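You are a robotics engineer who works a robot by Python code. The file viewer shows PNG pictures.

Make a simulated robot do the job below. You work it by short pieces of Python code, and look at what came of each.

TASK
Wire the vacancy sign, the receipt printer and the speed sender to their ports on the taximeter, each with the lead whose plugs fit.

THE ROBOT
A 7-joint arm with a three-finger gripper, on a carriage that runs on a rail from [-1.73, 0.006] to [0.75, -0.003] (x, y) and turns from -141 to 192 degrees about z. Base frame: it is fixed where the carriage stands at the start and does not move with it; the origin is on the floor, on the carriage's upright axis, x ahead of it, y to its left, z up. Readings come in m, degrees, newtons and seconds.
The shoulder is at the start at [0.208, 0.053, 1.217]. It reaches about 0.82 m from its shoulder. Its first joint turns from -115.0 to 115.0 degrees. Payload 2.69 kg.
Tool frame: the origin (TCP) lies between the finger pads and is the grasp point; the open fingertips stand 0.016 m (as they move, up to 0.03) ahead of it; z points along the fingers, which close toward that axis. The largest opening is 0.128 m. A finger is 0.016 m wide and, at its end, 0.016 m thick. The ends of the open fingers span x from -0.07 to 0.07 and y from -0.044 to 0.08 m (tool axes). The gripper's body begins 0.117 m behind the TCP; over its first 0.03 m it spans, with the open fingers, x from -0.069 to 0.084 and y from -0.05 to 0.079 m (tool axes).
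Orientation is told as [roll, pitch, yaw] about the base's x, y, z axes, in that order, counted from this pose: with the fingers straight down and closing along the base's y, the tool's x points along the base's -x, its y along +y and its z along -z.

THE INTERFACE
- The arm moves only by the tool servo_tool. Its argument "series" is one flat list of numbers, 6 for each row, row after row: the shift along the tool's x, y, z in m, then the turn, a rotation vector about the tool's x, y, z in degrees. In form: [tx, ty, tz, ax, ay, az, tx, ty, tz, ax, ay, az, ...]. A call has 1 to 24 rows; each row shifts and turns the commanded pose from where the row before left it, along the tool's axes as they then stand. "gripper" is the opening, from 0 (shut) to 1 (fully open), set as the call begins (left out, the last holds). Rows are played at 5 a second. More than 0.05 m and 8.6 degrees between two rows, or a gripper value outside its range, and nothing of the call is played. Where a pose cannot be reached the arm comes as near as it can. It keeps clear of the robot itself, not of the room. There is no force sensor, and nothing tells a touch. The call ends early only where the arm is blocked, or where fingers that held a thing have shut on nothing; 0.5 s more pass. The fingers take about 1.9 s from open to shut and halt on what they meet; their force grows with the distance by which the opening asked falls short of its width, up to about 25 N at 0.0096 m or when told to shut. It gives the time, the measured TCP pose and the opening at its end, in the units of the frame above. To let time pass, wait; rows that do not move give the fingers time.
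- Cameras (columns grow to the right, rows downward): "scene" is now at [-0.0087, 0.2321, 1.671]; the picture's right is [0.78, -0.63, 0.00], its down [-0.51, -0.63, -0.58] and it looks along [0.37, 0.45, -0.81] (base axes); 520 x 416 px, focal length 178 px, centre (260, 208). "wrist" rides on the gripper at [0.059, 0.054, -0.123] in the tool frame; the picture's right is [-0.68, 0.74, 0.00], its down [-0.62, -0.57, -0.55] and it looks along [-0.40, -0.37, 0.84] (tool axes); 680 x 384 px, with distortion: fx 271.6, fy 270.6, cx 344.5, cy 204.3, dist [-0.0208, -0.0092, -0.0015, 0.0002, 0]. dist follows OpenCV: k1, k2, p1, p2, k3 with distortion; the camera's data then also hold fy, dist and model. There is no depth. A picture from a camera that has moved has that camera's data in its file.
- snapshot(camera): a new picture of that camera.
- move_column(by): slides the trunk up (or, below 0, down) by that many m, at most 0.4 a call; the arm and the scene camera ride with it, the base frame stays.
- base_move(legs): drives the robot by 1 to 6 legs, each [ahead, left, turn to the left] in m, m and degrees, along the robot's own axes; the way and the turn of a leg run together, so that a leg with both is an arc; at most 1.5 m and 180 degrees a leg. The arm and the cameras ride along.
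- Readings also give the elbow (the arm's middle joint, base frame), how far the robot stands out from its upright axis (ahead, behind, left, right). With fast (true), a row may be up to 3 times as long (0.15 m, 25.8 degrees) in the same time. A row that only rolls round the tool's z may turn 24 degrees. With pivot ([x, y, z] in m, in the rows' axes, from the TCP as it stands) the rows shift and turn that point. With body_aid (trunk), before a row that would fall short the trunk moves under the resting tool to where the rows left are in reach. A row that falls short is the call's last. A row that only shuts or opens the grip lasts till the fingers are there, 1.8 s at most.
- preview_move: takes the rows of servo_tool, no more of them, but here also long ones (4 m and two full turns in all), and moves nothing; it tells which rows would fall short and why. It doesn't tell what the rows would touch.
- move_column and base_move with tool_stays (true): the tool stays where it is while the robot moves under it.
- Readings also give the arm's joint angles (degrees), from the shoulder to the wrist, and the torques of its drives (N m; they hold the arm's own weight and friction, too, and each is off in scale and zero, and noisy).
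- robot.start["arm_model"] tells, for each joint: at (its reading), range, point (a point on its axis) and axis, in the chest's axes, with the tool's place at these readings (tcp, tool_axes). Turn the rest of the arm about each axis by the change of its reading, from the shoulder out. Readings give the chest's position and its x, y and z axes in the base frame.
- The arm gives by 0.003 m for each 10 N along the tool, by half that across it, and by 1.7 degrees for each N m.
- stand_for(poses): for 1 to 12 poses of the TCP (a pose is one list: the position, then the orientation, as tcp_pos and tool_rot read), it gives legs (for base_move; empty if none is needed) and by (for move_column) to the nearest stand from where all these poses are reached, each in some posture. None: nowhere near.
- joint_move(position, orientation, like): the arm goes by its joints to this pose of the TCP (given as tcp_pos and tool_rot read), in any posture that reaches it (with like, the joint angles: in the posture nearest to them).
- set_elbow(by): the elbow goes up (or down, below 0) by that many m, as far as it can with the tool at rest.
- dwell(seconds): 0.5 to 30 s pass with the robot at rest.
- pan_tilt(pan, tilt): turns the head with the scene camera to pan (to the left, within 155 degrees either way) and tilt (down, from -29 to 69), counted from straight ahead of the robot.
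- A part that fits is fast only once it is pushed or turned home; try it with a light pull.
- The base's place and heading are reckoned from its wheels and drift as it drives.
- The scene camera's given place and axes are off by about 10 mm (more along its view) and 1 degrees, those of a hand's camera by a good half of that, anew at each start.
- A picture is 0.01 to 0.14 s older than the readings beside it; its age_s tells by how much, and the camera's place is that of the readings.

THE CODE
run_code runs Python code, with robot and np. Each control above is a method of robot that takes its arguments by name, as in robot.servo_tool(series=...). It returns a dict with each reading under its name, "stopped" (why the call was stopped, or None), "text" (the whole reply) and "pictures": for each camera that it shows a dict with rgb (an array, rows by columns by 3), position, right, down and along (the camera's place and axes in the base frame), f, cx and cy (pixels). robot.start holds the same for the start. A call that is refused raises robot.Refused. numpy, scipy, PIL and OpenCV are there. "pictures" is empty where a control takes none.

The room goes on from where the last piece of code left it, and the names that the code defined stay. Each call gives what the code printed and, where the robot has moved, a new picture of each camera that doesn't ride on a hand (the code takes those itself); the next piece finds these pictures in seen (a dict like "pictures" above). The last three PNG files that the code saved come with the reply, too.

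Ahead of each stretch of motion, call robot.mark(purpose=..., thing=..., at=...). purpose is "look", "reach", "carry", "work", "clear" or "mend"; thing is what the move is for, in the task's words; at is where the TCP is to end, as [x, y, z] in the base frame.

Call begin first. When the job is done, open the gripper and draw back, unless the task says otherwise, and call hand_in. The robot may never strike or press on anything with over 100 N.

Request:
begin()

```text
The code runs in /workdir/runs/start0.
time_s: 0.0
tcp_pos: [0.4916, 0.042, 1.1712]
tool_rot: [-0.1, 0.0, 0.0]
finger_gap: 0.1283
joint angles: [-19.7, 21.9, 4.7, 111.0, -21.3, 75.8, -23.5]
joint torques: [-0.84, 0.06, -8.95, -4.35, 0.06, 0.05, 0.04]
elbow: [0.2651, 0.0495, 1.5195]
trunk travel left (down, up): [-0.854, 0.136]
robot x, y, heading: [-0.0005, -0.003, -0.1]
stands out: [0.961, 1.94, 0.272, 0.218]
chest position: [-0.0005, 0.0004, 1.2376]
chest axes: [[1.0, 0.0, 0.0], [0.0, 1.0, 0.0], [0.0, 0.0, 1.0]]
head pan, tilt: [51.0, 54.4]
at 0 s; pictures: scene
```

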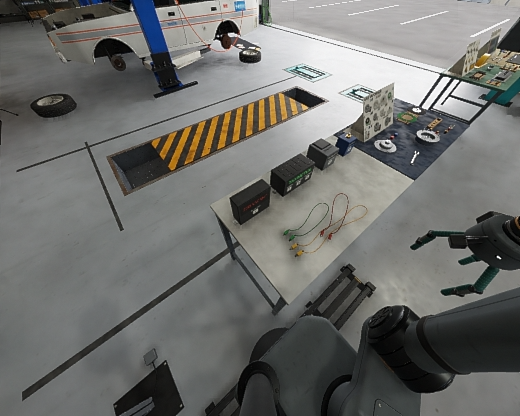

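```python
import cv2, json
from PIL import Image
s=robot.start
for k,v in s.items():
    if k!='pictures': print(k, v)
for c,p in s['pictures'].items():
    print(c,{k:v for k,v in p.items() if k!='rgb'})
im=s['pictures']['scene']['rgb']
Image.fromarray(im[110:310,200:420]).resize((1100,1000),Image.LANCZOS).save('a.png')
w=robot.snapshot(camera='wrist')
print(w['text'])
Image.fromarray(w['pictures']['wrist']['rgb']).save('w.png')
```

```text
stopped None
text time_s: 0.0
tcp_pos: [0.4916, 0.042, 1.1712]
tool_rot: [-0.1, 0.0, 0.0]
finger_gap: 0.1283
joint angles: [-19.7, 21.9, 4.7, 111.0, -21.3, 75.8, -23.5]
joint torques: [-0.84, 0.06, -8.95, -4.35, 0.06, 0.05, 0.04]
elbow: [0.2651, 0.0495, 1.5195]
trunk travel left (down, up): [-0.854, 0.136]
robot x, y, heading: [-0.0005, -0.003, -0.1]
stands out: [0.961, 1.94, 0.272, 0.218]
chest position: [-0.0005, 0.0004, 1.2376]
chest axes: [[1.0, 0.0, 0.0], [0.0, 1.0, 0.0], [0.0, 0.0, 1.0]]
head pan, tilt: [51.0, 54.4]
time_s 0.0
tcp_pos [0.4916, 0.042, 1.1712]
tool_rot [-0.1, 0.0, 0.0]
finger_gap 0.1283
joint angles [-19.7, 21.9, 4.7, 111.0, -21.3, 75.8, -23.5]
joint torques [-0.84, 0.06, -8.95, -4.35, 0.06, 0.05, 0.04]
elbow [0.2651, 0.0495, 1.5195]
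trunk travel left (down, up) [-0.854, 0.136]
robot x, y, heading [-0.0005, -0.003, -0.1]
stands out [0.961, 1.94, 0.272, 0.218]
chest position [-0.0005, 0.0004, 1.2376]
chest axes [[1.0, 0.0, 0.0], [0.0, 1.0, 0.0], [0.0, 0.0, 1.0]]
head pan, tilt [51.0, 54.4]
arm_model {'at': [-19.66, 21.86, 4.7, 111.0, -21.29, 75.84, -23.48], 'range': [[-112.0, 112.0], [-135.0, 135.0], [-18.0, 155.0], [2.0, 147.0], [-164.0, 164.0], [-164.0, 164.0], [-172.0, 172.0]], 'point': [[0.06, 0.0, -0.1], [0.2079, 0.0528, -0.02], [0.2079, 0.0528, 0.0], [0.2663, 0.0506, 0.2834], [0.3487, 0.0474, 0.2827], [0.4914, 0.042, 0.2139], [0.4914, 0.042, 0.1439]], 'axis': [[0.0, 0.0, -1.0], [0.0, 0.0, -1.0], [0.0383, 0.9993, 0.0], [0.0383, 0.9993, 0.0], [0.9004, -0.0345, -0.4337], [0.345, 0.7942, -0.5002], [-0.0001, 0.0, -1.0]], 'slides': [False, False, False, False, False, False, False], 'tcp': [0.4914, 0.042, -0.0661], 'tool_axes': [[-1.0, 0.0001, 0.0001], [0.0001, 1.0, 0.0], [-0.0001, 0.0, -1.0]]}
scene {'position': array([-0.0087,  0.2321,  1.671 ]), 'right': array([ 0.7775, -0.6289,  0.    ]), 'down': array([-0.5113, -0.632 , -0.5823]), 'along': array([ 0.3662,  0.4527, -0.813 ]), 'f': 177.5, 'cx': 260.0, 'cy': 208.0, 'age_s': 0.028}
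wrist {'position': array([0.4331, 0.0978, 1.2939]), 'right': array([6.764e-01, 7.365e-01, 4.000e-04]), 'down': array([ 0.6169, -0.5667,  0.5462]), 'along': array([ 0.4025, -0.3692, -0.8376]), 'f': 271.6, 'cx': 344.5, 'cy': 204.3, 'fy': 270.6, 'dist': array([-0.0208, -0.0092, -0.0015,  0.0002,  0.    ]), 'model': 'radial', 'age_s': 0.03}
taken
at 0 s; pictures: a.png, w.png
```

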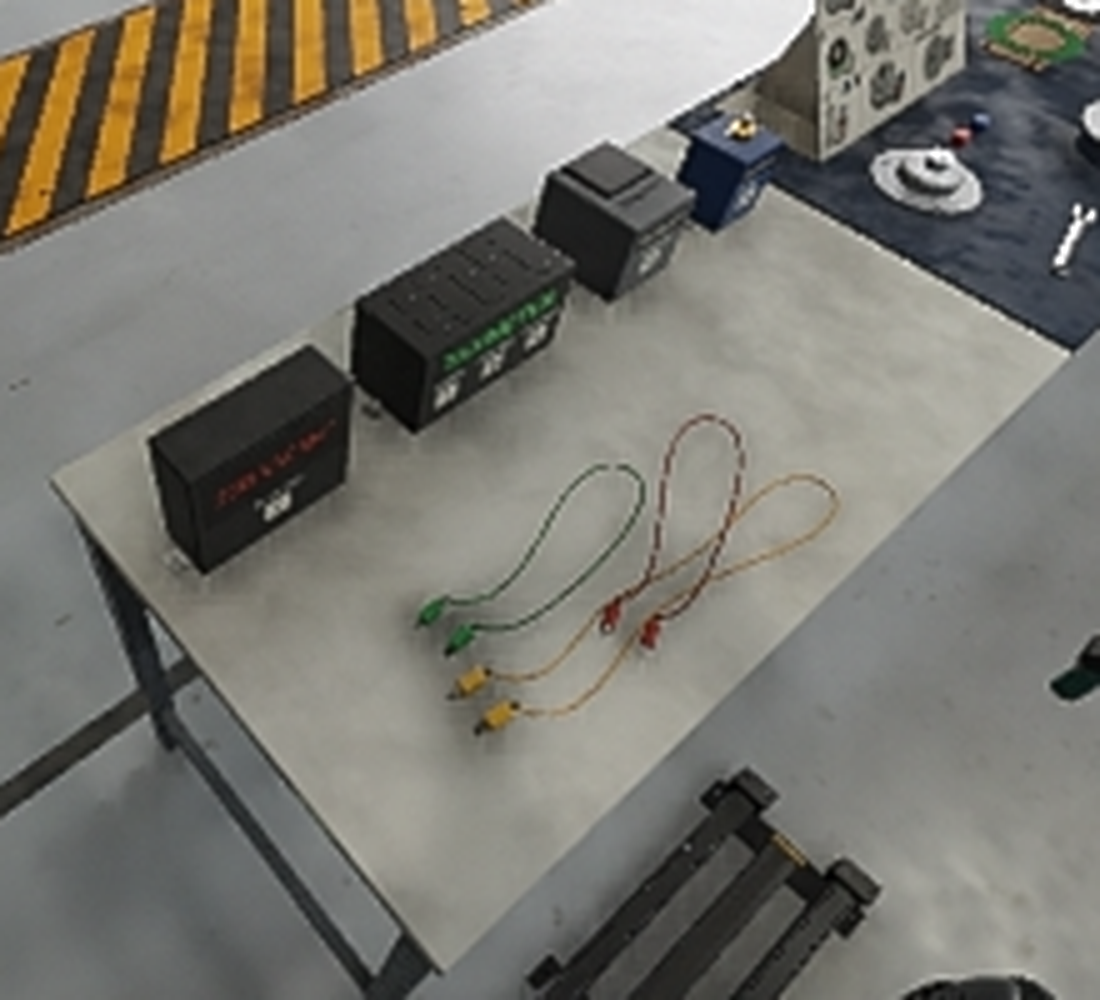

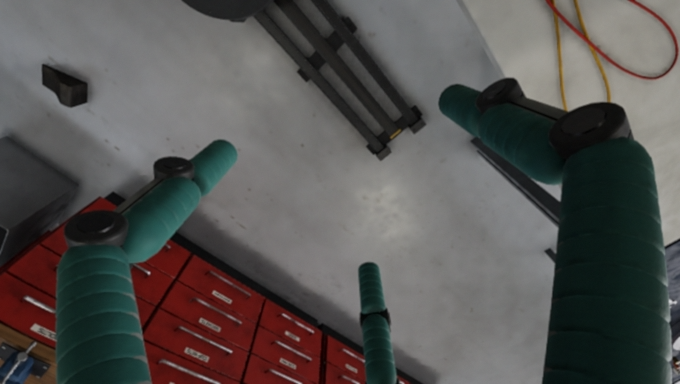

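```python
from scipy.spatial.transform import Rotation as Rot
from scipy.optimize import least_squares
np.set_printoptions(precision=4,suppress=True,linewidth=150)
R0=np.diag([-1.,1,-1])
def rpy2R(r): return Rot.from_euler('xyz',r,degrees=True).as_matrix()@R0
def R2rpy(R): return Rot.from_matrix(R@R0.T).as_euler('xyz',degrees=True)
def camR(p): return np.array([p['right'],p['down'],p['along']]).T
def ray(p,uv):
    if 'dist' in p:
        K=np.array([[p['f'],0,p['cx']],[0,p['fy'],p['cy']],[0,0,1]])
        x,y=cv2.undistortPoints(np.array([[uv]],float),K,np.array(p['dist']))[0,0]
    else: x,y=(uv[0]-p['cx'])/p['f'],(uv[1]-p['cy'])/p['f']
    d=camR(p)@np.array([x,y,1]); return np.array(p['position']),d/np.linalg.norm(d)
def onz(p,uv,z):
    o,d=ray(p,uv); return o+d*(z-o[2])/d[2]
def onplane(p,uv,p0,n):
    o,d=ray(p,uv); return o+d*np.dot(np.array(p0)-o,n)/np.dot(d,n)
def proj(p,X):
    X=np.atleast_2d(X); c=(X-p['position'])@camR(p); x=c[:,0]/c[:,2]; y=c[:,1]/c[:,2]
    if 'dist' in p:
        k1,k2,p1,p2,k3=p['dist']; r2=x*x+y*y; g=1+k1*r2+k2*r2*r2+k3*r2**3
        x,y=x*g+2*p1*x*y+p2*(r2+2*x*x), y*g+p1*(r2+2*y*y)+2*p2*x*y
    return np.c_[p['cx']+p['f']*x,p['cy']+p.get('fy',p['f'])*y].squeeze()
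def tri(obs):
    A=np.zeros((3,3));b=np.zeros(3)
    for p,uv in obs:
        o,d=ray(p,uv);M=np.eye(3)-np.outer(d,d);A+=M;b+=M@o
    X=np.linalg.solve(A,b); return X,[np.round(proj(p,X)-uv,1) for p,uv in obs]
def crop(p,box,k,name,grid=True,pts=None,gain=1.0,gamma=1.0):
    im=p['rgb'] if isinstance(p,dict) else p
    x0,y0,x1,y1=box
    a=im[y0:y1,x0:x1].astype(np.float32)
    a=np.clip(255*(np.clip(a*gain,0,255)/255)**gamma,0,255)
    a=np.clip(cv2.resize(a,None,fx=k,fy=k,interpolation=cv2.INTER_CUBIC),0,255).astype(np.uint8).copy()
    if grid:
        st=10 if k>=5 else (20 if k>=3 else 50)
        for x in range((x0//st+1)*st,x1,st):
            X=int((x-x0+.5)*k); cv2.line(a,(X,0),(X,8),(255,255,0),1); cv2.putText(a,str(x),(X-12,20),0,0.38,(255,255,0),1)
        for y in range((y0//st+1)*st,y1,st):
            Y=int((y-y0+.5)*k); cv2.line(a,(0,Y),(8,Y),(255,255,0),1); cv2.putText(a,str(y),(10,Y+4),0,0.38,(255,255,0),1)
    if pts is not None:
        for u,v in np.atleast_2d(pts):
            cv2.circle(a,(int((u-x0+.5)*k),int((v-y0+.5)*k)),2,(255,0,255),-1)
    if name: Image.fromarray(a).save(name)
    return a
S0=s['pictures']['scene'];W0=w['pictures']['wrist']
crop(W0,(460,0,680,140),5,'w.png')
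crop(S0,(270,180,380,270),10,'a.png')
for z in (0.7,0.75,0.8,0.85,0.9):
    print(z,[onz(S0,uv,z)[:2] for uv in [(210,206),(288,304),(414,180),(333,135)]],[onz(W0,uv,z)[:2] for uv in [(462,0),(505,75)]])
```

```text
0.7 [array([0.1755, 0.9991]), array([0.1741, 0.2422]), array([1.5013, 0.2412]), array([1.5087, 1.0007])] [array([0.5401, 0.2827]), array([0.7077, 0.2844])]
0.75 [array([0.166 , 0.9596]), array([0.1647, 0.2416]), array([1.4235, 0.2407]), array([1.4306, 0.9611])] [array([0.5311, 0.2671]), array([0.6846, 0.2687])]
0.8 [array([0.1565, 0.9201]), array([0.1553, 0.2411]), array([1.3458, 0.2403]), array([1.3524, 0.9215])] [array([0.5221, 0.2515]), array([0.6615, 0.253 ])]
0.85 [array([0.147 , 0.8806]), array([0.1458, 0.2406]), array([1.268 , 0.2398]), array([1.2743, 0.882 ])] [array([0.5131, 0.236 ]), array([0.6384, 0.2373])]
0.9 [array([0.1375, 0.8411]), array([0.1364, 0.2401]), array([1.1902, 0.2393]), array([1.1961, 0.8424])] [array([0.5041, 0.2204]), array([0.6153, 0.2216])]
at 0 s; pictures: w.png, a.png
```

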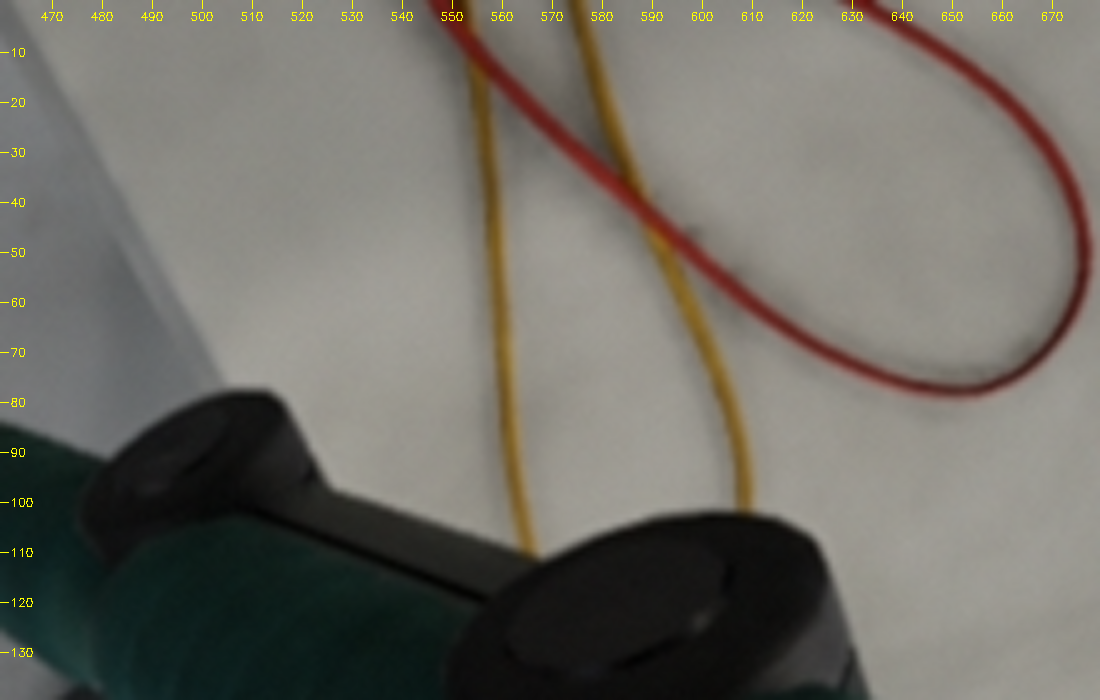

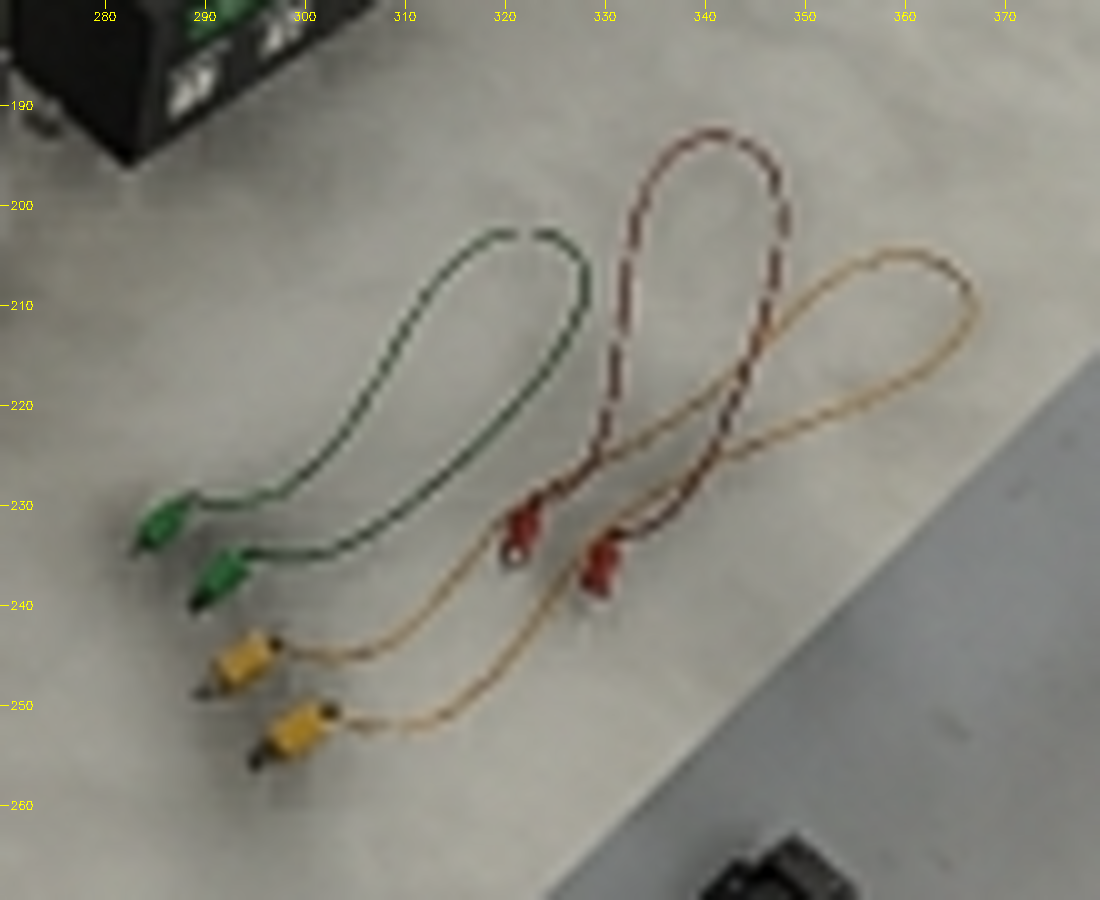

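```python
print(tri([(W0,(555,10)),(S0,(341,225.5))]))
print(tri([(W0,(588,41)),(S0,(344.5,216))]))
zt=0.83
for n,uv in dict(g1=(286,231.5),g2=(292,237),y1=(294,245.5),y2=(299.5,252.7),r1=(322,232),r2=(329.5,236)).items(): print(n,onz(S0,uv,zt+.01))
f=lambda u,v:(u/5+200-.5,v/5+110-.5)
for n,uv in dict(sL=f(205,573),sR=f(347,480),tL=f(415,432),tR=f(553,343),pL=f(612,300),pR=f(668,265),dL=f(715,232),dR=f(750,208)).items(): print(n,onz(S0,uv,zt))
crop(S0,(220,125,365,230),8,'a.png',gamma=0.7)
```

```text
(array([0.6056, 0.3241, 0.8661]), [array([4.8, 0.4]), array([-0.1,  1.1])])
(array([0.6774, 0.3505, 0.8573]), [array([3.6, 0.9]), array([-0.2,  0.9])])
g1 [0.3763 0.4906 0.84  ]
g2 [0.3782 0.4481 0.84  ]
y1 [0.3527 0.4085 0.84  ]
y2 [0.3467 0.3651 0.84  ]
r1 [0.5212 0.3696 0.84  ]
r2 [0.5331 0.3301 0.84  ]
sL [0.219  0.6833 0.83  ]
sR [0.4222 0.6815 0.83  ]
tL [0.5346 0.6846 0.83  ]
tR [0.7816 0.6811 0.83  ]
pL [0.9077 0.6858 0.83  ]
pR [1.0271 0.6828 0.83  ]
dL [1.1408 0.6852 0.83  ]
dR [1.2295 0.6862 0.83  ]
at 0 s; pictures: a.png
```

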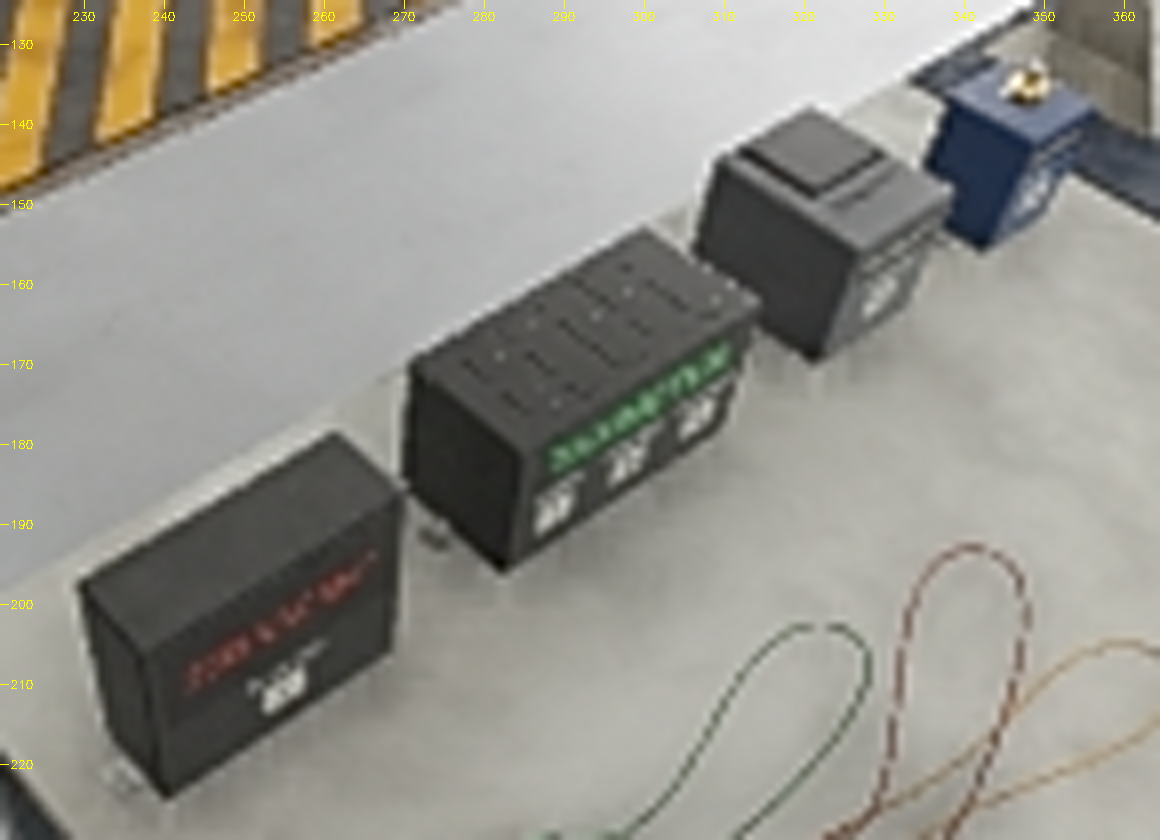

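```python
Rt=rpy2R(s['tool_rot']);pt=np.array(s['tcp_pos'])
print('cam in tool',Rt.T@(W0['position']-pt)); print(Rt.T@camR(W0))
def fing(p,pt,Rt,uv,az):
    e=np.array([np.cos(np.radians(az)),np.sin(np.radians(az)),0]); n=np.cross(e,[0,0,1])
    X=Rt.T@(onplane(p,uv,pt,Rt@n)-pt); return np.round([X@e,X[2]],4)
for uv in [(222,153),(200,178),(165,200),(130,235),(95,265),(103,380)]: print('330',uv,fing(W0,pt,Rt,uv,330))
for uv in [(456,101),(480,115),(510,130),(550,155),(608,170),(608,380)]: print('90',uv,fing(W0,pt,Rt,uv,90))
def toolR(azim,tilt,tipdir=240):
    # plug tip points along base azimuth azim; fingers lean toward the tip by tilt
    R=rpy2R([0,0,0]); d=R@np.array([np.cos(np.radians(tipdir)),np.sin(np.radians(tipdir)),0])
    R=Rot.from_euler('z',-np.arctan2(d[1],d[0])).as_matrix()@R
    return Rot.from_euler('z',azim,degrees=True).as_matrix()@Rot.from_euler('y',-tilt,degrees=True).as_matrix()@R
print(R2rpy(toolR(90,0)),R2rpy(toolR(180,0)),toolR(90,30)[:,2])
poses=[[x,0.64,0.91]+list(R2rpy(toolR(90,30))) for x in (0.32,0.57,0.74,0.95,1.16)]+[[x,y,0.88]+list(R2rpy(toolR(180,30))) for x,y in ((0.37,0.49),(0.35,0.36),(0.52,0.33))]
print(robot.stand_for(poses=poses)['text'])
crop(S0,(400,190,520,310),8,'a.png',gamma=0.7)
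```

```text
cam in tool [ 0.0585  0.0556 -0.1228]
[[-0.6764 -0.6169 -0.4025]
 [ 0.7365 -0.5677 -0.3677]
 [-0.0017 -0.5452  0.8382]]
330 (222, 153) [0.0714 0.0221]
330 (200, 178) [ 0.0705 -0.0082]
330 (165, 200) [ 0.075  -0.0301]
330 (130, 235) [ 0.0749 -0.0525]
330 (95, 265) [ 0.0761 -0.067 ]
330 (103, 380) [ 0.0547 -0.0959]
90 (456, 101) [0.0759 0.0147]
90 (480, 115) [ 0.0764 -0.012 ]
90 (510, 130) [ 0.0775 -0.0336]
90 (550, 155) [ 0.0775 -0.055 ]
90 (608, 170) [ 0.0815 -0.0697]
90 (608, 380) [ 0.0555 -0.1051]
[  0.   0. 150.] [   0.    0. -120.] [ 0.     0.5   -0.866]
legs: None
by: None
at 0 s; pictures: scene, a.png
```

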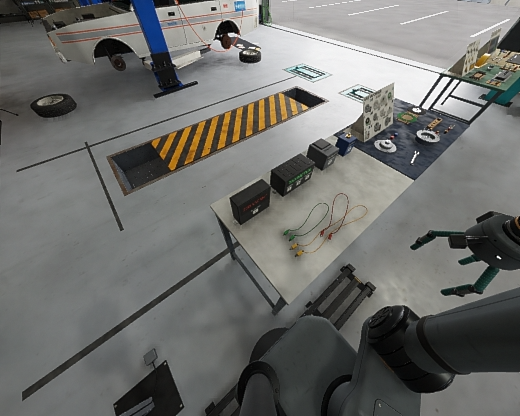

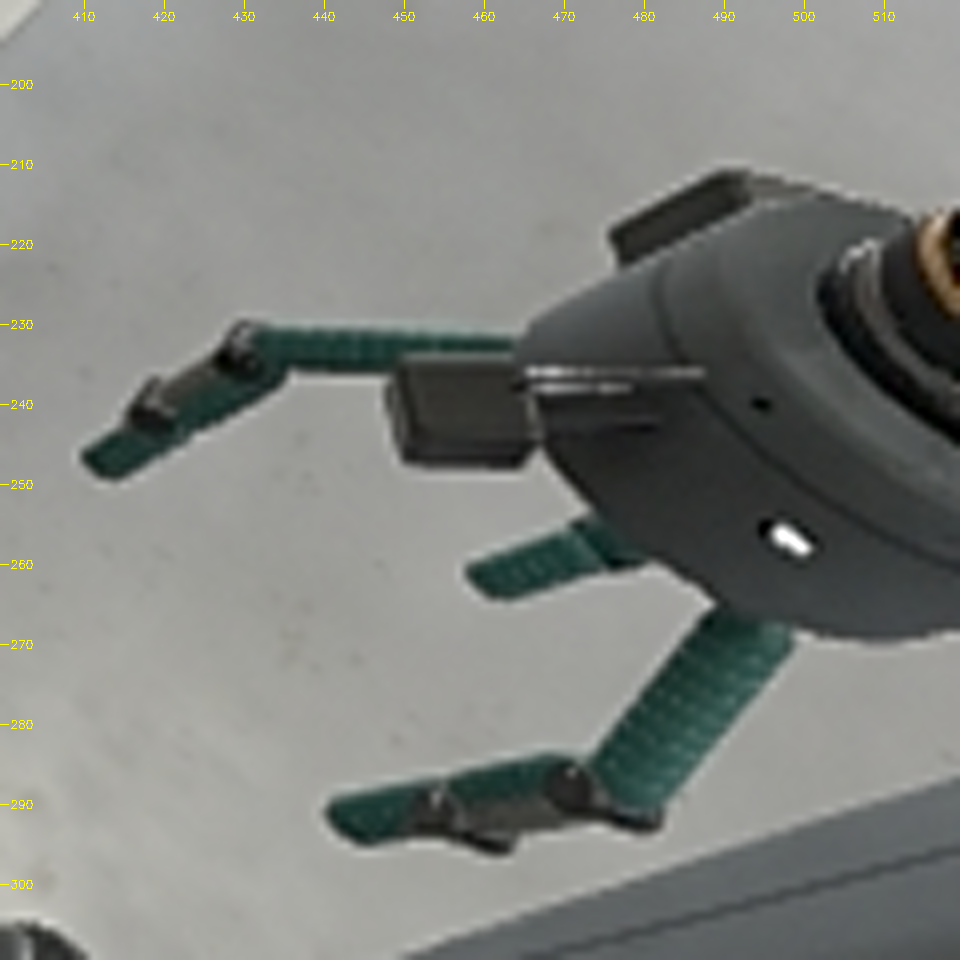

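```python
AM=s['arm_model'];Q0=np.array(AM['at']);PT=np.array(AM['point']);AX=np.array(AM['axis']);AX/=np.linalg.norm(AX,axis=1)[:,None];RG=np.array(AM['range'])
def fk(q,allp=False):
    R=np.eye(3);t=np.zeros(3);pts=[]
    for i in range(7):
        pts.append(R@PT[i]+t)
        Ri=Rot.from_rotvec(AX[i]*np.radians(q[i]-Q0[i])).as_matrix()
        t=t+R@(PT[i]-Ri@PT[i]);R=R@Ri
    p=R@np.array(AM['tcp'])+t;Rr=R@np.array(AM['tool_axes']).T
    return (p,Rr,np.array(pts)) if allp else (p,Rr)
for tilt in (0,20):
  for xs in ((0.32,0.57,0.74),(0.57,0.95),(0.57,1.16)):
    poses=[[x,0.64,0.91]+list(R2rpy(toolR(90,tilt))) for x in xs]+[[x,y,0.88]+list(R2rpy(toolR(180,tilt))) for x,y in ((0.37,0.49),(0.35,0.36),(0.52,0.33))]
    print(tilt,xs,robot.stand_for(poses=poses)['text'])
```

```text
0 (0.32, 0.57, 0.74) legs: [[0.45, -0.0017, 0.0], [0.0, 0.0, 60.0]]
by: 0.1
0 (0.57, 0.95) legs: [[0.6786, -0.0025, 0.0], [0.0, 0.0, 60.0]]
by: 0.0
0 (0.57, 1.16) legs: None
by: None
20 (0.32, 0.57, 0.74) legs: [[0.3786, -0.0014, 0.0], [0.0, 0.0, 30.0]]
by: 0.0
20 (0.57, 0.95) legs: [[0.5286, -0.002, 0.0], [0.0, 0.0, 30.0]]
by: 0.0
20 (0.57, 1.16) legs: [[0.7477, -0.0028, 0.0], [0.0, 0.0, 60.0]]
by: 0.0
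at 0 s; pictures: scene
```

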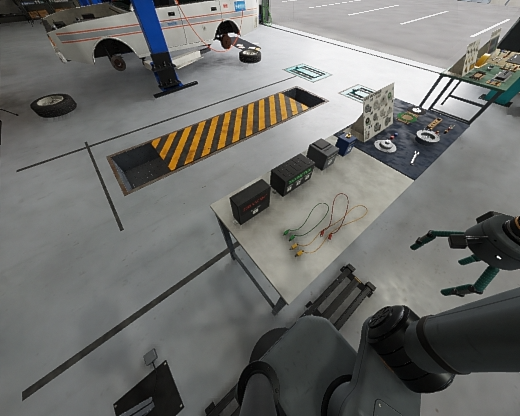

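```python
robot.mark(purpose='reach',thing='leads on the table',at=[0.68,0.476,1.17])
r=robot.base_move(legs=[[0.55,-0.002,0],[0,0,70]]);print(r['text'])
robot.mark(purpose='look',thing='taximeter and leads',at=r['tcp_pos'])
r=robot.pan_tilt(pan=-5,tilt=54);print(r['text'])
S1=robot.snapshot(camera='scene')['pictures']['scene']
W1=robot.snapshot(camera='wrist')['pictures']['wrist']
crop(W1,(0,0,680,384),2,'w.png')
crop(S1,(150,120,390,290),5,'a.png')
```

```text
time_s: 6.0
tcp_pos: [0.6843, 0.473, 1.1722]
tool_rot: [-0.2, 0.1, 69.6]
finger_gap: 0.1283
joint angles: [-19.8, 21.8, 4.7, 111.0, -21.4, 75.8, -23.3]
joint torques: [-0.03, 0.02, -9.3, -4.04, 0.1, -0.04, 0.02]
elbow: [0.5988, 0.2667, 1.5192]
trunk travel left (down, up): [-0.854, 0.136]
robot x, y, heading: [0.5516, 0.001, 69.7]
stands out: [0.571, 0.976, 2.38, 0.425]
chest position: [0.5542, -0.0018, 1.237]
chest axes: [[0.3493, 0.937, 0.0001], [-0.937, 0.3493, -0.0002], [-0.0003, 0.0, 1.0]]
head pan, tilt: [51.0, 54.4]
time_s: 7.7
tcp_pos: [0.6849, 0.4739, 1.1713]
tool_rot: [-0.1, 0.1, 69.5]
finger_gap: 0.1283
joint angles: [-19.7, 21.9, 4.7, 111.0, -21.3, 75.8, -23.5]
joint torques: [-0.66, 0.07, -8.83, -4.12, 0.05, 0.08, 0.05]
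elbow: [0.5988, 0.2667, 1.5192]
trunk travel left (down, up): [-0.854, 0.136]
robot x, y, heading: [0.5517, 0.001, 69.6]
stands out: [0.572, 0.978, 2.38, 0.425]
chest position: [0.5545, -0.0017, 1.237]
chest axes: [[0.3502, 0.9367, 0.0], [-0.9367, 0.3502, 0.0], [0.0, 0.0, 1.0]]
head pan, tilt: [-4.9, 54.1]
at 8 s; pictures: scene, w.png, a.png
```

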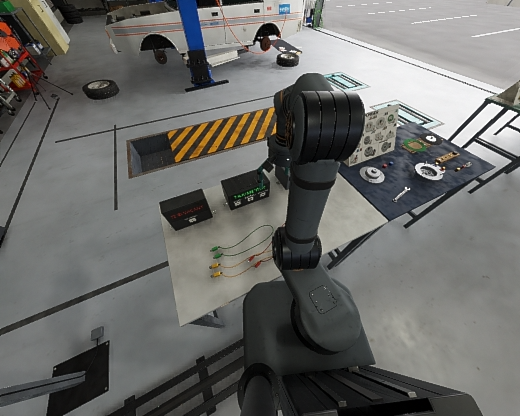

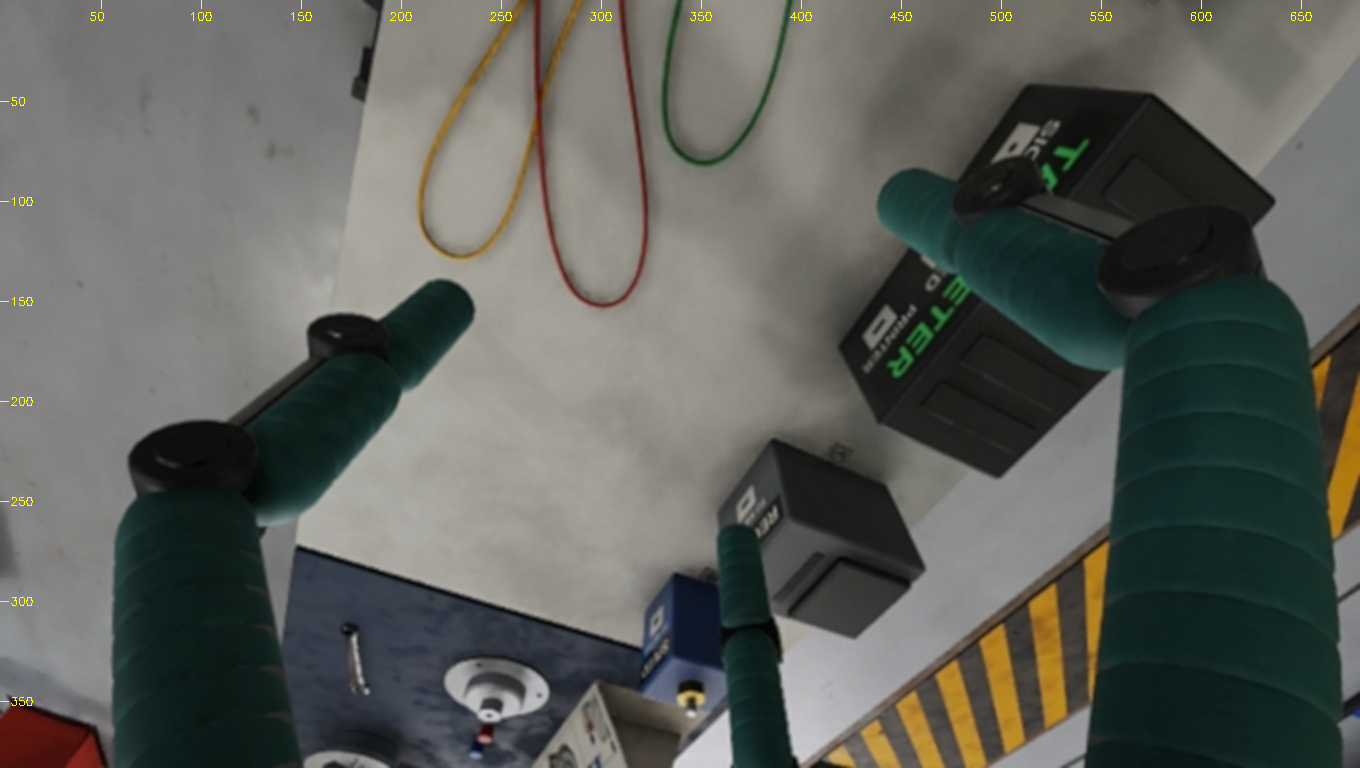

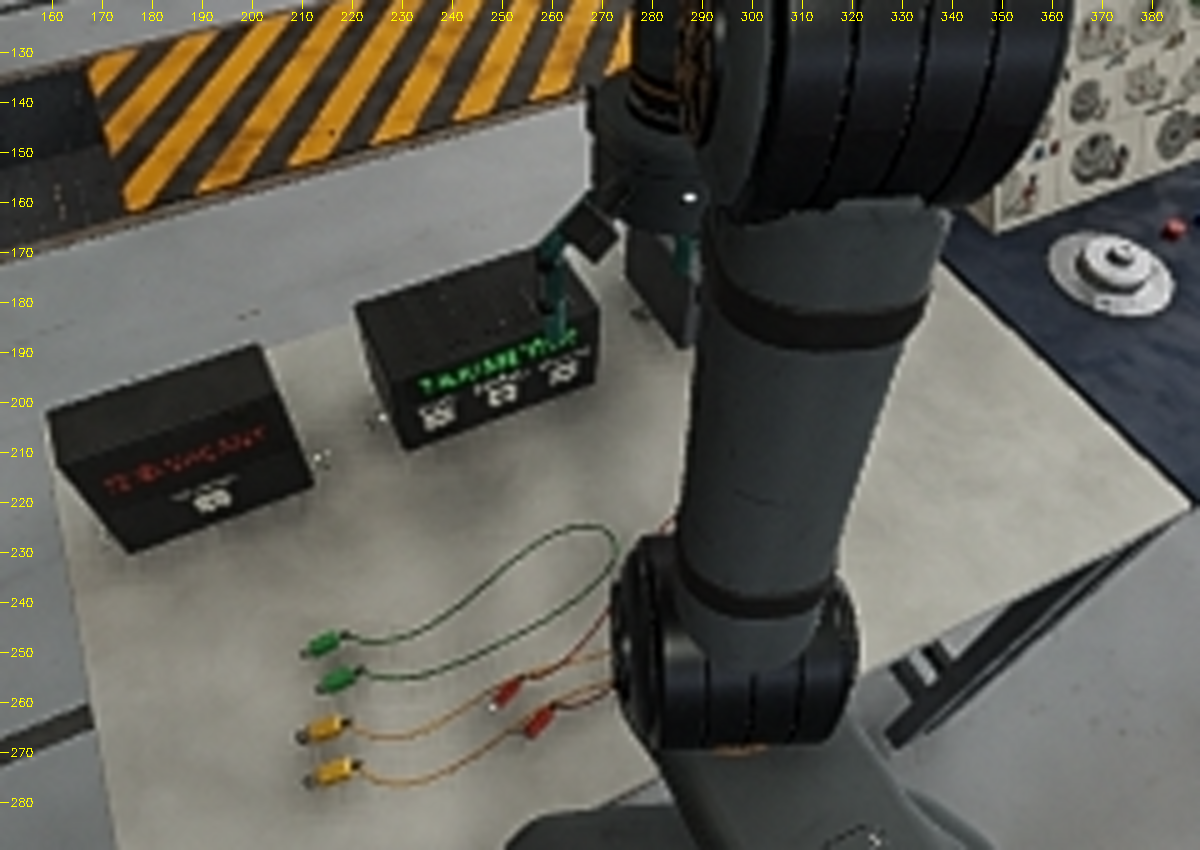

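```python
from scipy.spatial.transform import Slerp
ST={}
def upd(r):
    ST['r']=r;ST['p']=np.array(r['tcp_pos']);ST['R']=rpy2R(r['tool_rot']);ST['q']=np.array(r['joint angles'])
upd(r)
def brief(r): print('t',r['time_s'],'p',r['tcp_pos'],'rot',r['tool_rot'],'gap',r['finger_gap'],'q',r['joint angles'],'tq',r['joint torques'],'chest',r['chest position'],'STOP',r['stopped'])
def mkrows(wps,p=None,R=None,v=0.035,w=7.5):
    p=ST['p'] if p is None else p;R=ST['R'] if R is None else R;rows=[]
    for wp in wps:
        p1=np.array(wp[0],float);R1=R if wp[1] is None else wp[1];vv=wp[2] if len(wp)>2 else v
        rv=Rot.from_matrix(R.T@R1).as_rotvec()
        n=max(1,int(np.ceil(np.linalg.norm(p1-p)/vv-1e-6)),int(np.ceil(np.degrees(np.linalg.norm(rv))/w-1e-6)))
        dR=Rot.from_rotvec(rv/n).as_matrix();dp=(p1-p)/n
        for i in range(n):
            rows.append(np.r_[R.T@dp,np.degrees(rv/n)]);R=R@dR
        p=p1
    return np.array(rows)
def play(rows,g=None,**kw):
    for i in range(0,len(rows),24):
        a=dict(series=[float(x) for x in np.ravel(rows[i:i+24])],**kw)
        if g is not None and i==0: a['gripper']=float(g)
        r=robot.servo_tool(**a);upd(r)
        if r['stopped']: print(r['text']);break
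    brief(r);return r
def go(wps,g=None,**kw): return play(mkrows(wps),g,**kw)
def prev(wps):
    rows=mkrows(wps)
    if len(rows)>24: rows=mkrows([w[:2] for w in wps],v=0.2,w=40)
    print(len(rows),robot.preview_move(series=[float(x) for x in rows.ravel()])['text'])
WS=[]
def wsnap(n=4,name='w.png'):
    ps=[robot.snapshot(camera='wrist')['pictures']['wrist'] for i in range(n)]
    p=dict(ps[-1]);p['rgb']=np.mean([q['rgb'] for q in ps],0).round().astype(np.uint8);p['tp']=ST['p'].copy();p['tR']=ST['R'].copy()
    WS.append(p);print('WS index',len(WS)-1)
    if name: crop(p,(0,0,680,384),2,name)
    return p
def ssnap(n=4):
    ps=[robot.snapshot(camera='scene')['pictures']['scene'] for i in range(n)]
    p=dict(ps[-1]);p['rgb']=np.mean([q['rgb'] for q in ps],0).round().astype(np.uint8);return p
print(tri([(W1,(419,173)),(S1,(269,196)),(S0,(310.3,178.5))]))
print(tri([(W1,(514,42)),(S1,(231,210)),(S0,(282.5,196))]))
wp=[([0.66,0.47,1.01],toolR(85,15))]
prev(wp)
robot.mark(purpose='reach',thing='leads on the table',at=wp[0][0])
r=go(wp)
W2=wsnap()
```

```text
(array([0.7456, 0.6556, 0.8663]), [array([3.1, 0.4]), array([0.4, 0.3]), array([0.3, 0.3])])
(array([0.5145, 0.6645, 0.8547]), [array([ 7. , -0.3]), array([1.1, 0. ]), array([0.3, 0.9])])
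11 every row is in reach
t 10.7 p [0.6616, 0.4684, 1.0106] rot [-12.9, -7.6, 145.7] gap 0.1283 q [-39.1, 53.0, 20.8, 142.7, 62.4, 9.4, -155.3] tq [-0.37, -0.21, -10.49, -1.48, 0.03, -0.01, 0.09] chest [0.5532, -0.001, 1.2382] STOP None
WS index 0
at 11 s; pictures: scene, w.png
```

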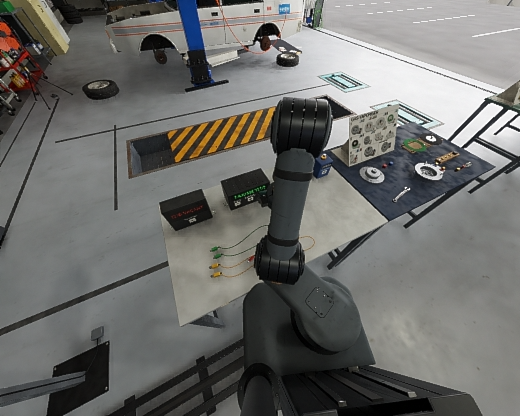

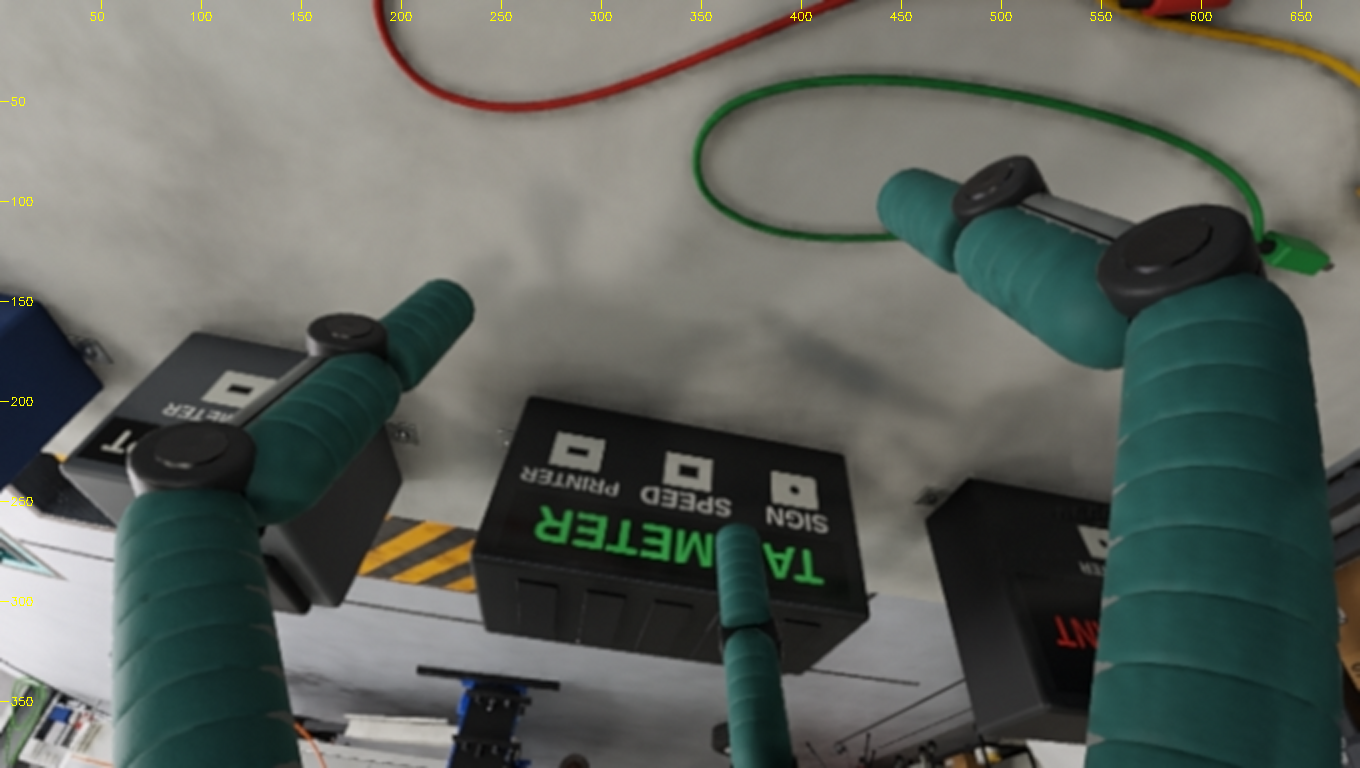

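```python
crop(W2,(250,190,430,275),7,'a.png',gamma=0.7)
crop(W2,(600,90,680,160),10,'b.png',gamma=0.8)
crop(W1,(410,30,560,200),6,'c.png',gamma=0.7)
for a,b in [((419,173),(264.5,198)),((514,42),(421.5,227)),((440,210),(236,277)),((386,219),(97,165)),((439,162),(288,225))]:
    print(tri([(W1,a),(W2,b)]))
print(W2['tR'].T@(W2['position']-W2['tp']),W2['tR'].T@camR(W2))
```

```text
(array([0.75  , 0.6556, 0.855 ]), [array([ 0.2, -0.5]), array([-0.7,  0. ])])
(array([0.5182, 0.6555, 0.8538]), [array([ 0.2, -1.2]), array([-1. ,  0.2])])
(array([0.7483, 0.6569, 0.9756]), [array([ 0. , -0.1]), array([-0.1, -0. ])])
(array([0.8563, 0.5945, 0.9274]), [array([-23. ,   7.8]), array([43.9, 24.2])])
(array([0.7075, 0.6526, 0.8956]), [array([ 0. , -0.1]), array([-0.1,  0. ])])
[ 0.0596  0.0555 -0.1225] [[-0.6768 -0.6159 -0.4031]
 [ 0.7361 -0.5661 -0.3711]
 [ 0.0004 -0.5479  0.8366]]
at 11 s; pictures: a.png, b.png, c.png
```

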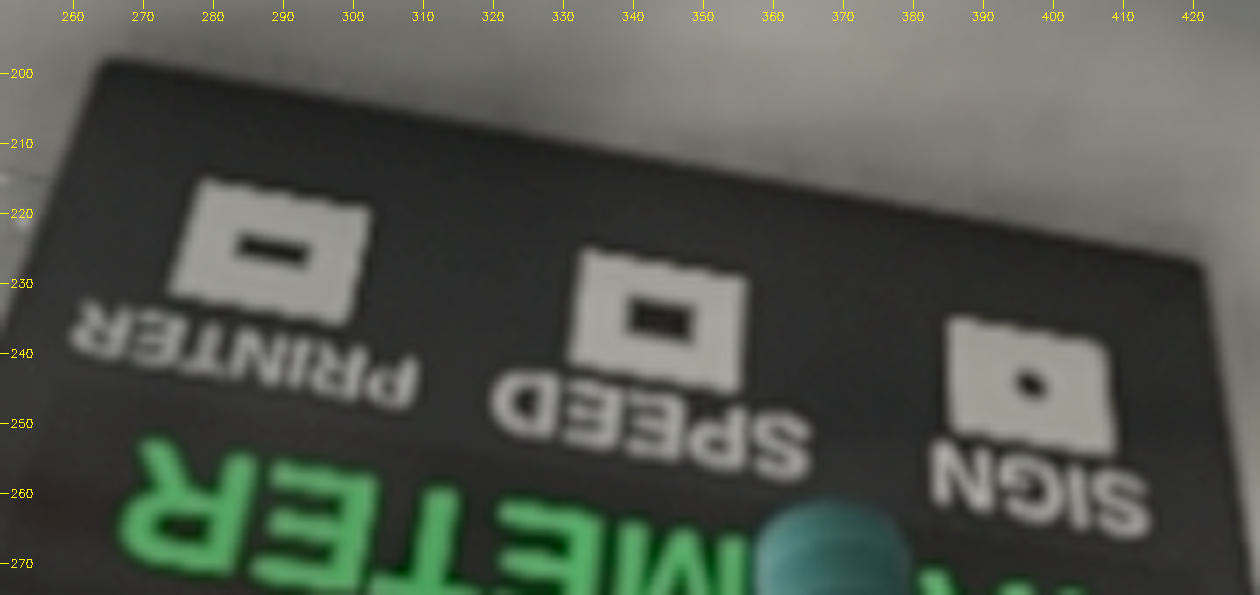

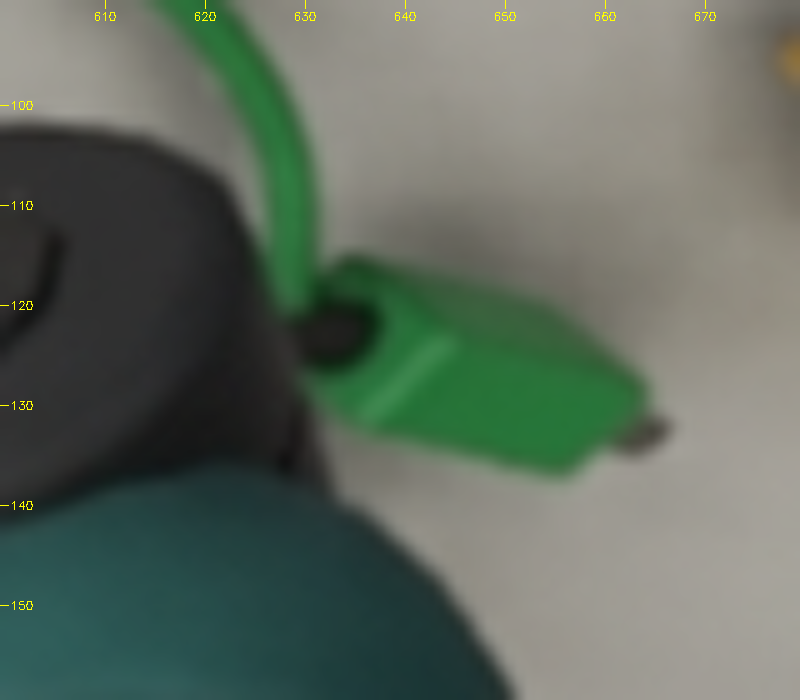

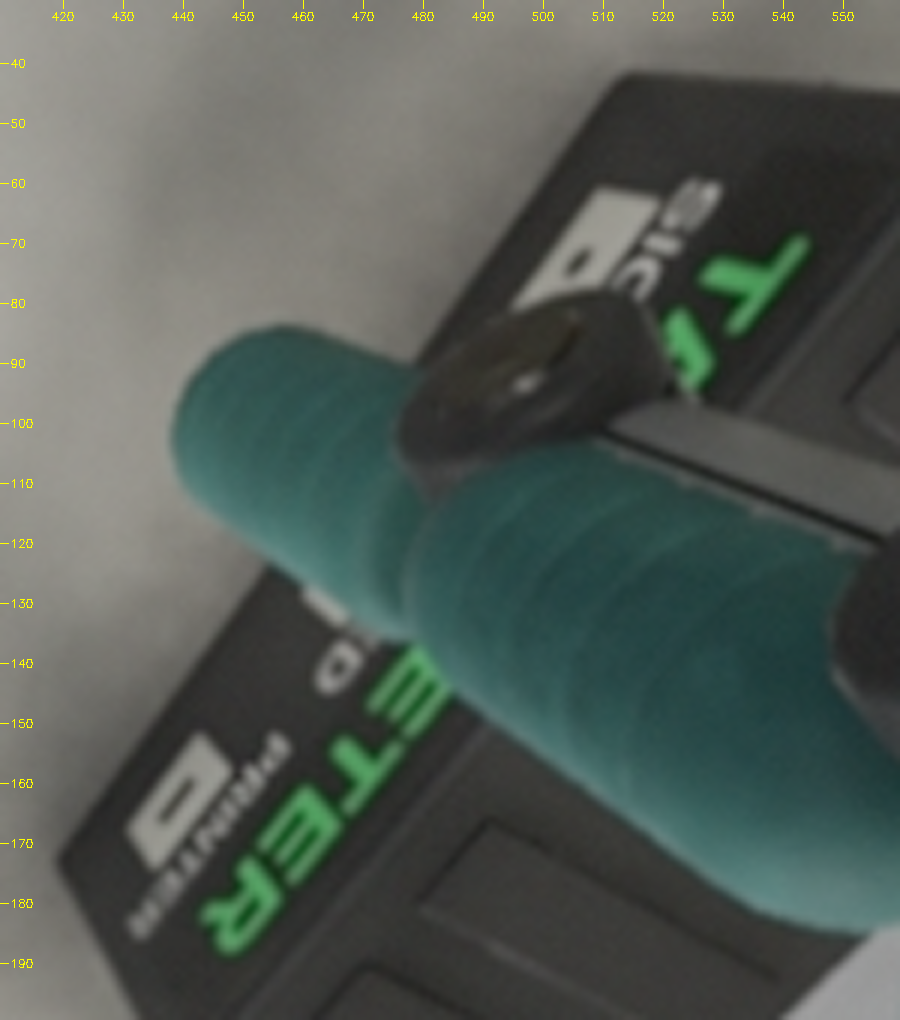

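```python
ZT=0.854
b=onz(W2,(634.5,115),ZT);print('bottom rear corner',b)
for h in (0.012,0.016,0.02,0.024):
    P=np.array([onz(W2,uv,ZT+h) for uv in [(645,123.5),(664.5,129),(656,137.3),(635,132.5)]]);print(h,P[0],P.mean(0),np.linalg.norm(P-np.roll(P,1,0),axis=1),np.degrees(np.arctan2(*(P[1]+P[2]-P[0]-P[3])[[1,0]])))
fy=lambda p,uv,y=0.655:onplane(p,uv,[0,y,0],[0,1,0])
for n,c in dict(pr=[(278.3,215),(302.7,219.3),(298.7,236.2),(273.6,231.5),(283.7,222.5),(294.2,224.7),(293.5,228),(283,226)],sp=[(332.7,225),(356.3,229.3),(355,246),(330.7,241.4),(339.7,231.7),(349,233.5),(348.5,239),(339,237)],si=[(385,234.7),(407.5,238.5),(409,254.8),(385.5,250.7),(394.6,244),(399,244.7),(397,246.4),(396.7,242.3)]).items():
    P=np.array([fy(W2,uv) for uv in c]);print(n,P[:4].mean(0),np.linalg.norm(P[:4]-np.roll(P[:4],1,0),axis=1),P[4:].mean(0),np.ptp(P[4:],axis=0))
print('printer port',fy(W2,(119.5,194)),'sign',fy(S1,(192,219.5)),'sender',fy(W1,(328.5,311)))
for n,uv in dict(g1=(214.5,248),g2=(217,255.3),y1=(214.5,265.5),y2=(216.5,274),r1=(251,257.7),r2=(257.3,263.7)).items(): print(n,onz(S1,uv,ZT+.01))
for n,uv in dict(g1=(286,231.5),g2=(292,237),y1=(294,245.5),y2=(299.5,252.7),r1=(322,232),r2=(329.5,236)).items(): print(n,onz(S0,uv,ZT+.01))
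L=dict(g=[(288.5,229),(293,230),(298,228.5),(304,223),(312,209.5),(317,204),(322,202.5),(327,204.5),(328,209),(324,216),(315,226.5),(307,233),(302,235),(294,235)],
r=[(323,229.5),(329,225.5),(331,218),(332.5,203),(335.5,195.5),(341,192.7),(346,195),(348,201),(346,212),(341,225.5),(336.5,231.5),(331,233)],
y=[(297,244),(303,245.3),(309,243.5),(319,232),(329,225.7),(340,219.5),(350,209.5),(356,205.5),(362,205),(367,209.5),(365,214),(359,218.5),(341,226),(330,232),(324,240.5),(318,248),(312,251.7),(305,252),(302.5,250.7)])
for k,v in L.items():
    P=np.array([onz(S0,uv,ZT) for uv in v]);print(k,np.linalg.norm(np.diff(P,axis=0),axis=1).sum())
def ortho(p,z,x0,x1,y0,y1,res,name=None,gamma=1.0,st=0.05):
    xs=np.arange(x0,x1,res);ys=np.arange(y1,y0,-res);X,Y=np.meshgrid(xs,ys);P=np.c_[X.ravel(),Y.ravel(),np.full(X.size,z)]
    uv=proj(p,P);c=(P-p['position'])@camR(p);uv[(c[:,2]<=0)|(np.hypot(c[:,0],c[:,1])>1.8*c[:,2])]=-9;uv=uv.astype(np.float32)
    a=cv2.remap(p['rgb'],uv[:,0].reshape(X.shape),uv[:,1].reshape(X.shape),cv2.INTER_CUBIC);a=(255*(a/255)**gamma).astype(np.uint8)
    for x in np.arange(np.ceil(x0/st)*st,x1,st):
        u=int(round((x-x0)/res));cv2.line(a,(u,0),(u,8),(255,255,0),1);cv2.putText(a,'%.2f'%x,(u-14,20),0,0.4,(255,255,0),1)
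    for y in np.arange(np.ceil(y0/st)*st,y1,st):
        v=int(round((y1-y)/res));cv2.line(a,(0,v),(8,v),(255,255,0),1);cv2.putText(a,'%.2f'%y,(10,v+4),0,0.4,(255,255,0),1)
    if name: Image.fromarray(a).save(name)
    return a
_=ortho(S0,ZT,0.1,1.3,0.2,0.8,0.001,'a.png')
```

```text
bottom rear corner [0.3915 0.4317 0.854 ]
0.012 [0.3871 0.4326 0.866 ] [0.3748 0.4372 0.866 ] [0.0106 0.0244 0.0099 0.0255] -177.03476108492785
0.016 [0.3918 0.4314 0.87  ] [0.3798 0.4359 0.87  ] [0.0104 0.024  0.0097 0.0251] -177.0347610849278
0.02 [0.3966 0.4302 0.874 ] [0.3847 0.4347 0.874 ] [0.0103 0.0236 0.0095 0.0247] -177.03476108492768
0.024 [0.4014 0.429  0.878 ] [0.3897 0.4334 0.878 ] [0.0101 0.0232 0.0094 0.0243] -177.03476108492765
pr [0.707  0.655  0.8941] [0.0277 0.0331 0.0283 0.0324] [0.7068 0.655  0.894 ] [0.0142 0.     0.0059]
sp [0.6323 0.655  0.8938] [0.0273 0.0333 0.0278 0.0327] [0.6319 0.655  0.8938] [0.0131 0.     0.0093]
si [0.5576 0.655  0.8932] [0.0265 0.0332 0.027  0.0331] [0.5576 0.655  0.893 ] [0.0064 0.     0.0068]
printer port [0.9217 0.655  0.8946] sign [0.3039 0.655  0.9117] sender [1.1281 0.655  0.9026]
g1 [0.3587 0.4824 0.864 ]
g2 [0.3587 0.4421 0.864 ]
y1 [0.334  0.4006 0.864 ]
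y2 [0.3309 0.3604 0.864 ]
r1 [0.4986 0.3628 0.864 ]
r2 [0.5133 0.3245 0.864 ]
g1 [0.3652 0.4832 0.864 ]
g2 [0.367  0.4419 0.864 ]
y1 [0.3423 0.4034 0.864 ]
y2 [0.3365 0.3613 0.864 ]
r1 [0.5059 0.3657 0.864 ]
r2 [0.5175 0.3273 0.864 ]
g 0.6321125885846761
r 0.6526334851865156
y 1.0077245447317305
at 11 s; pictures: a.png
```

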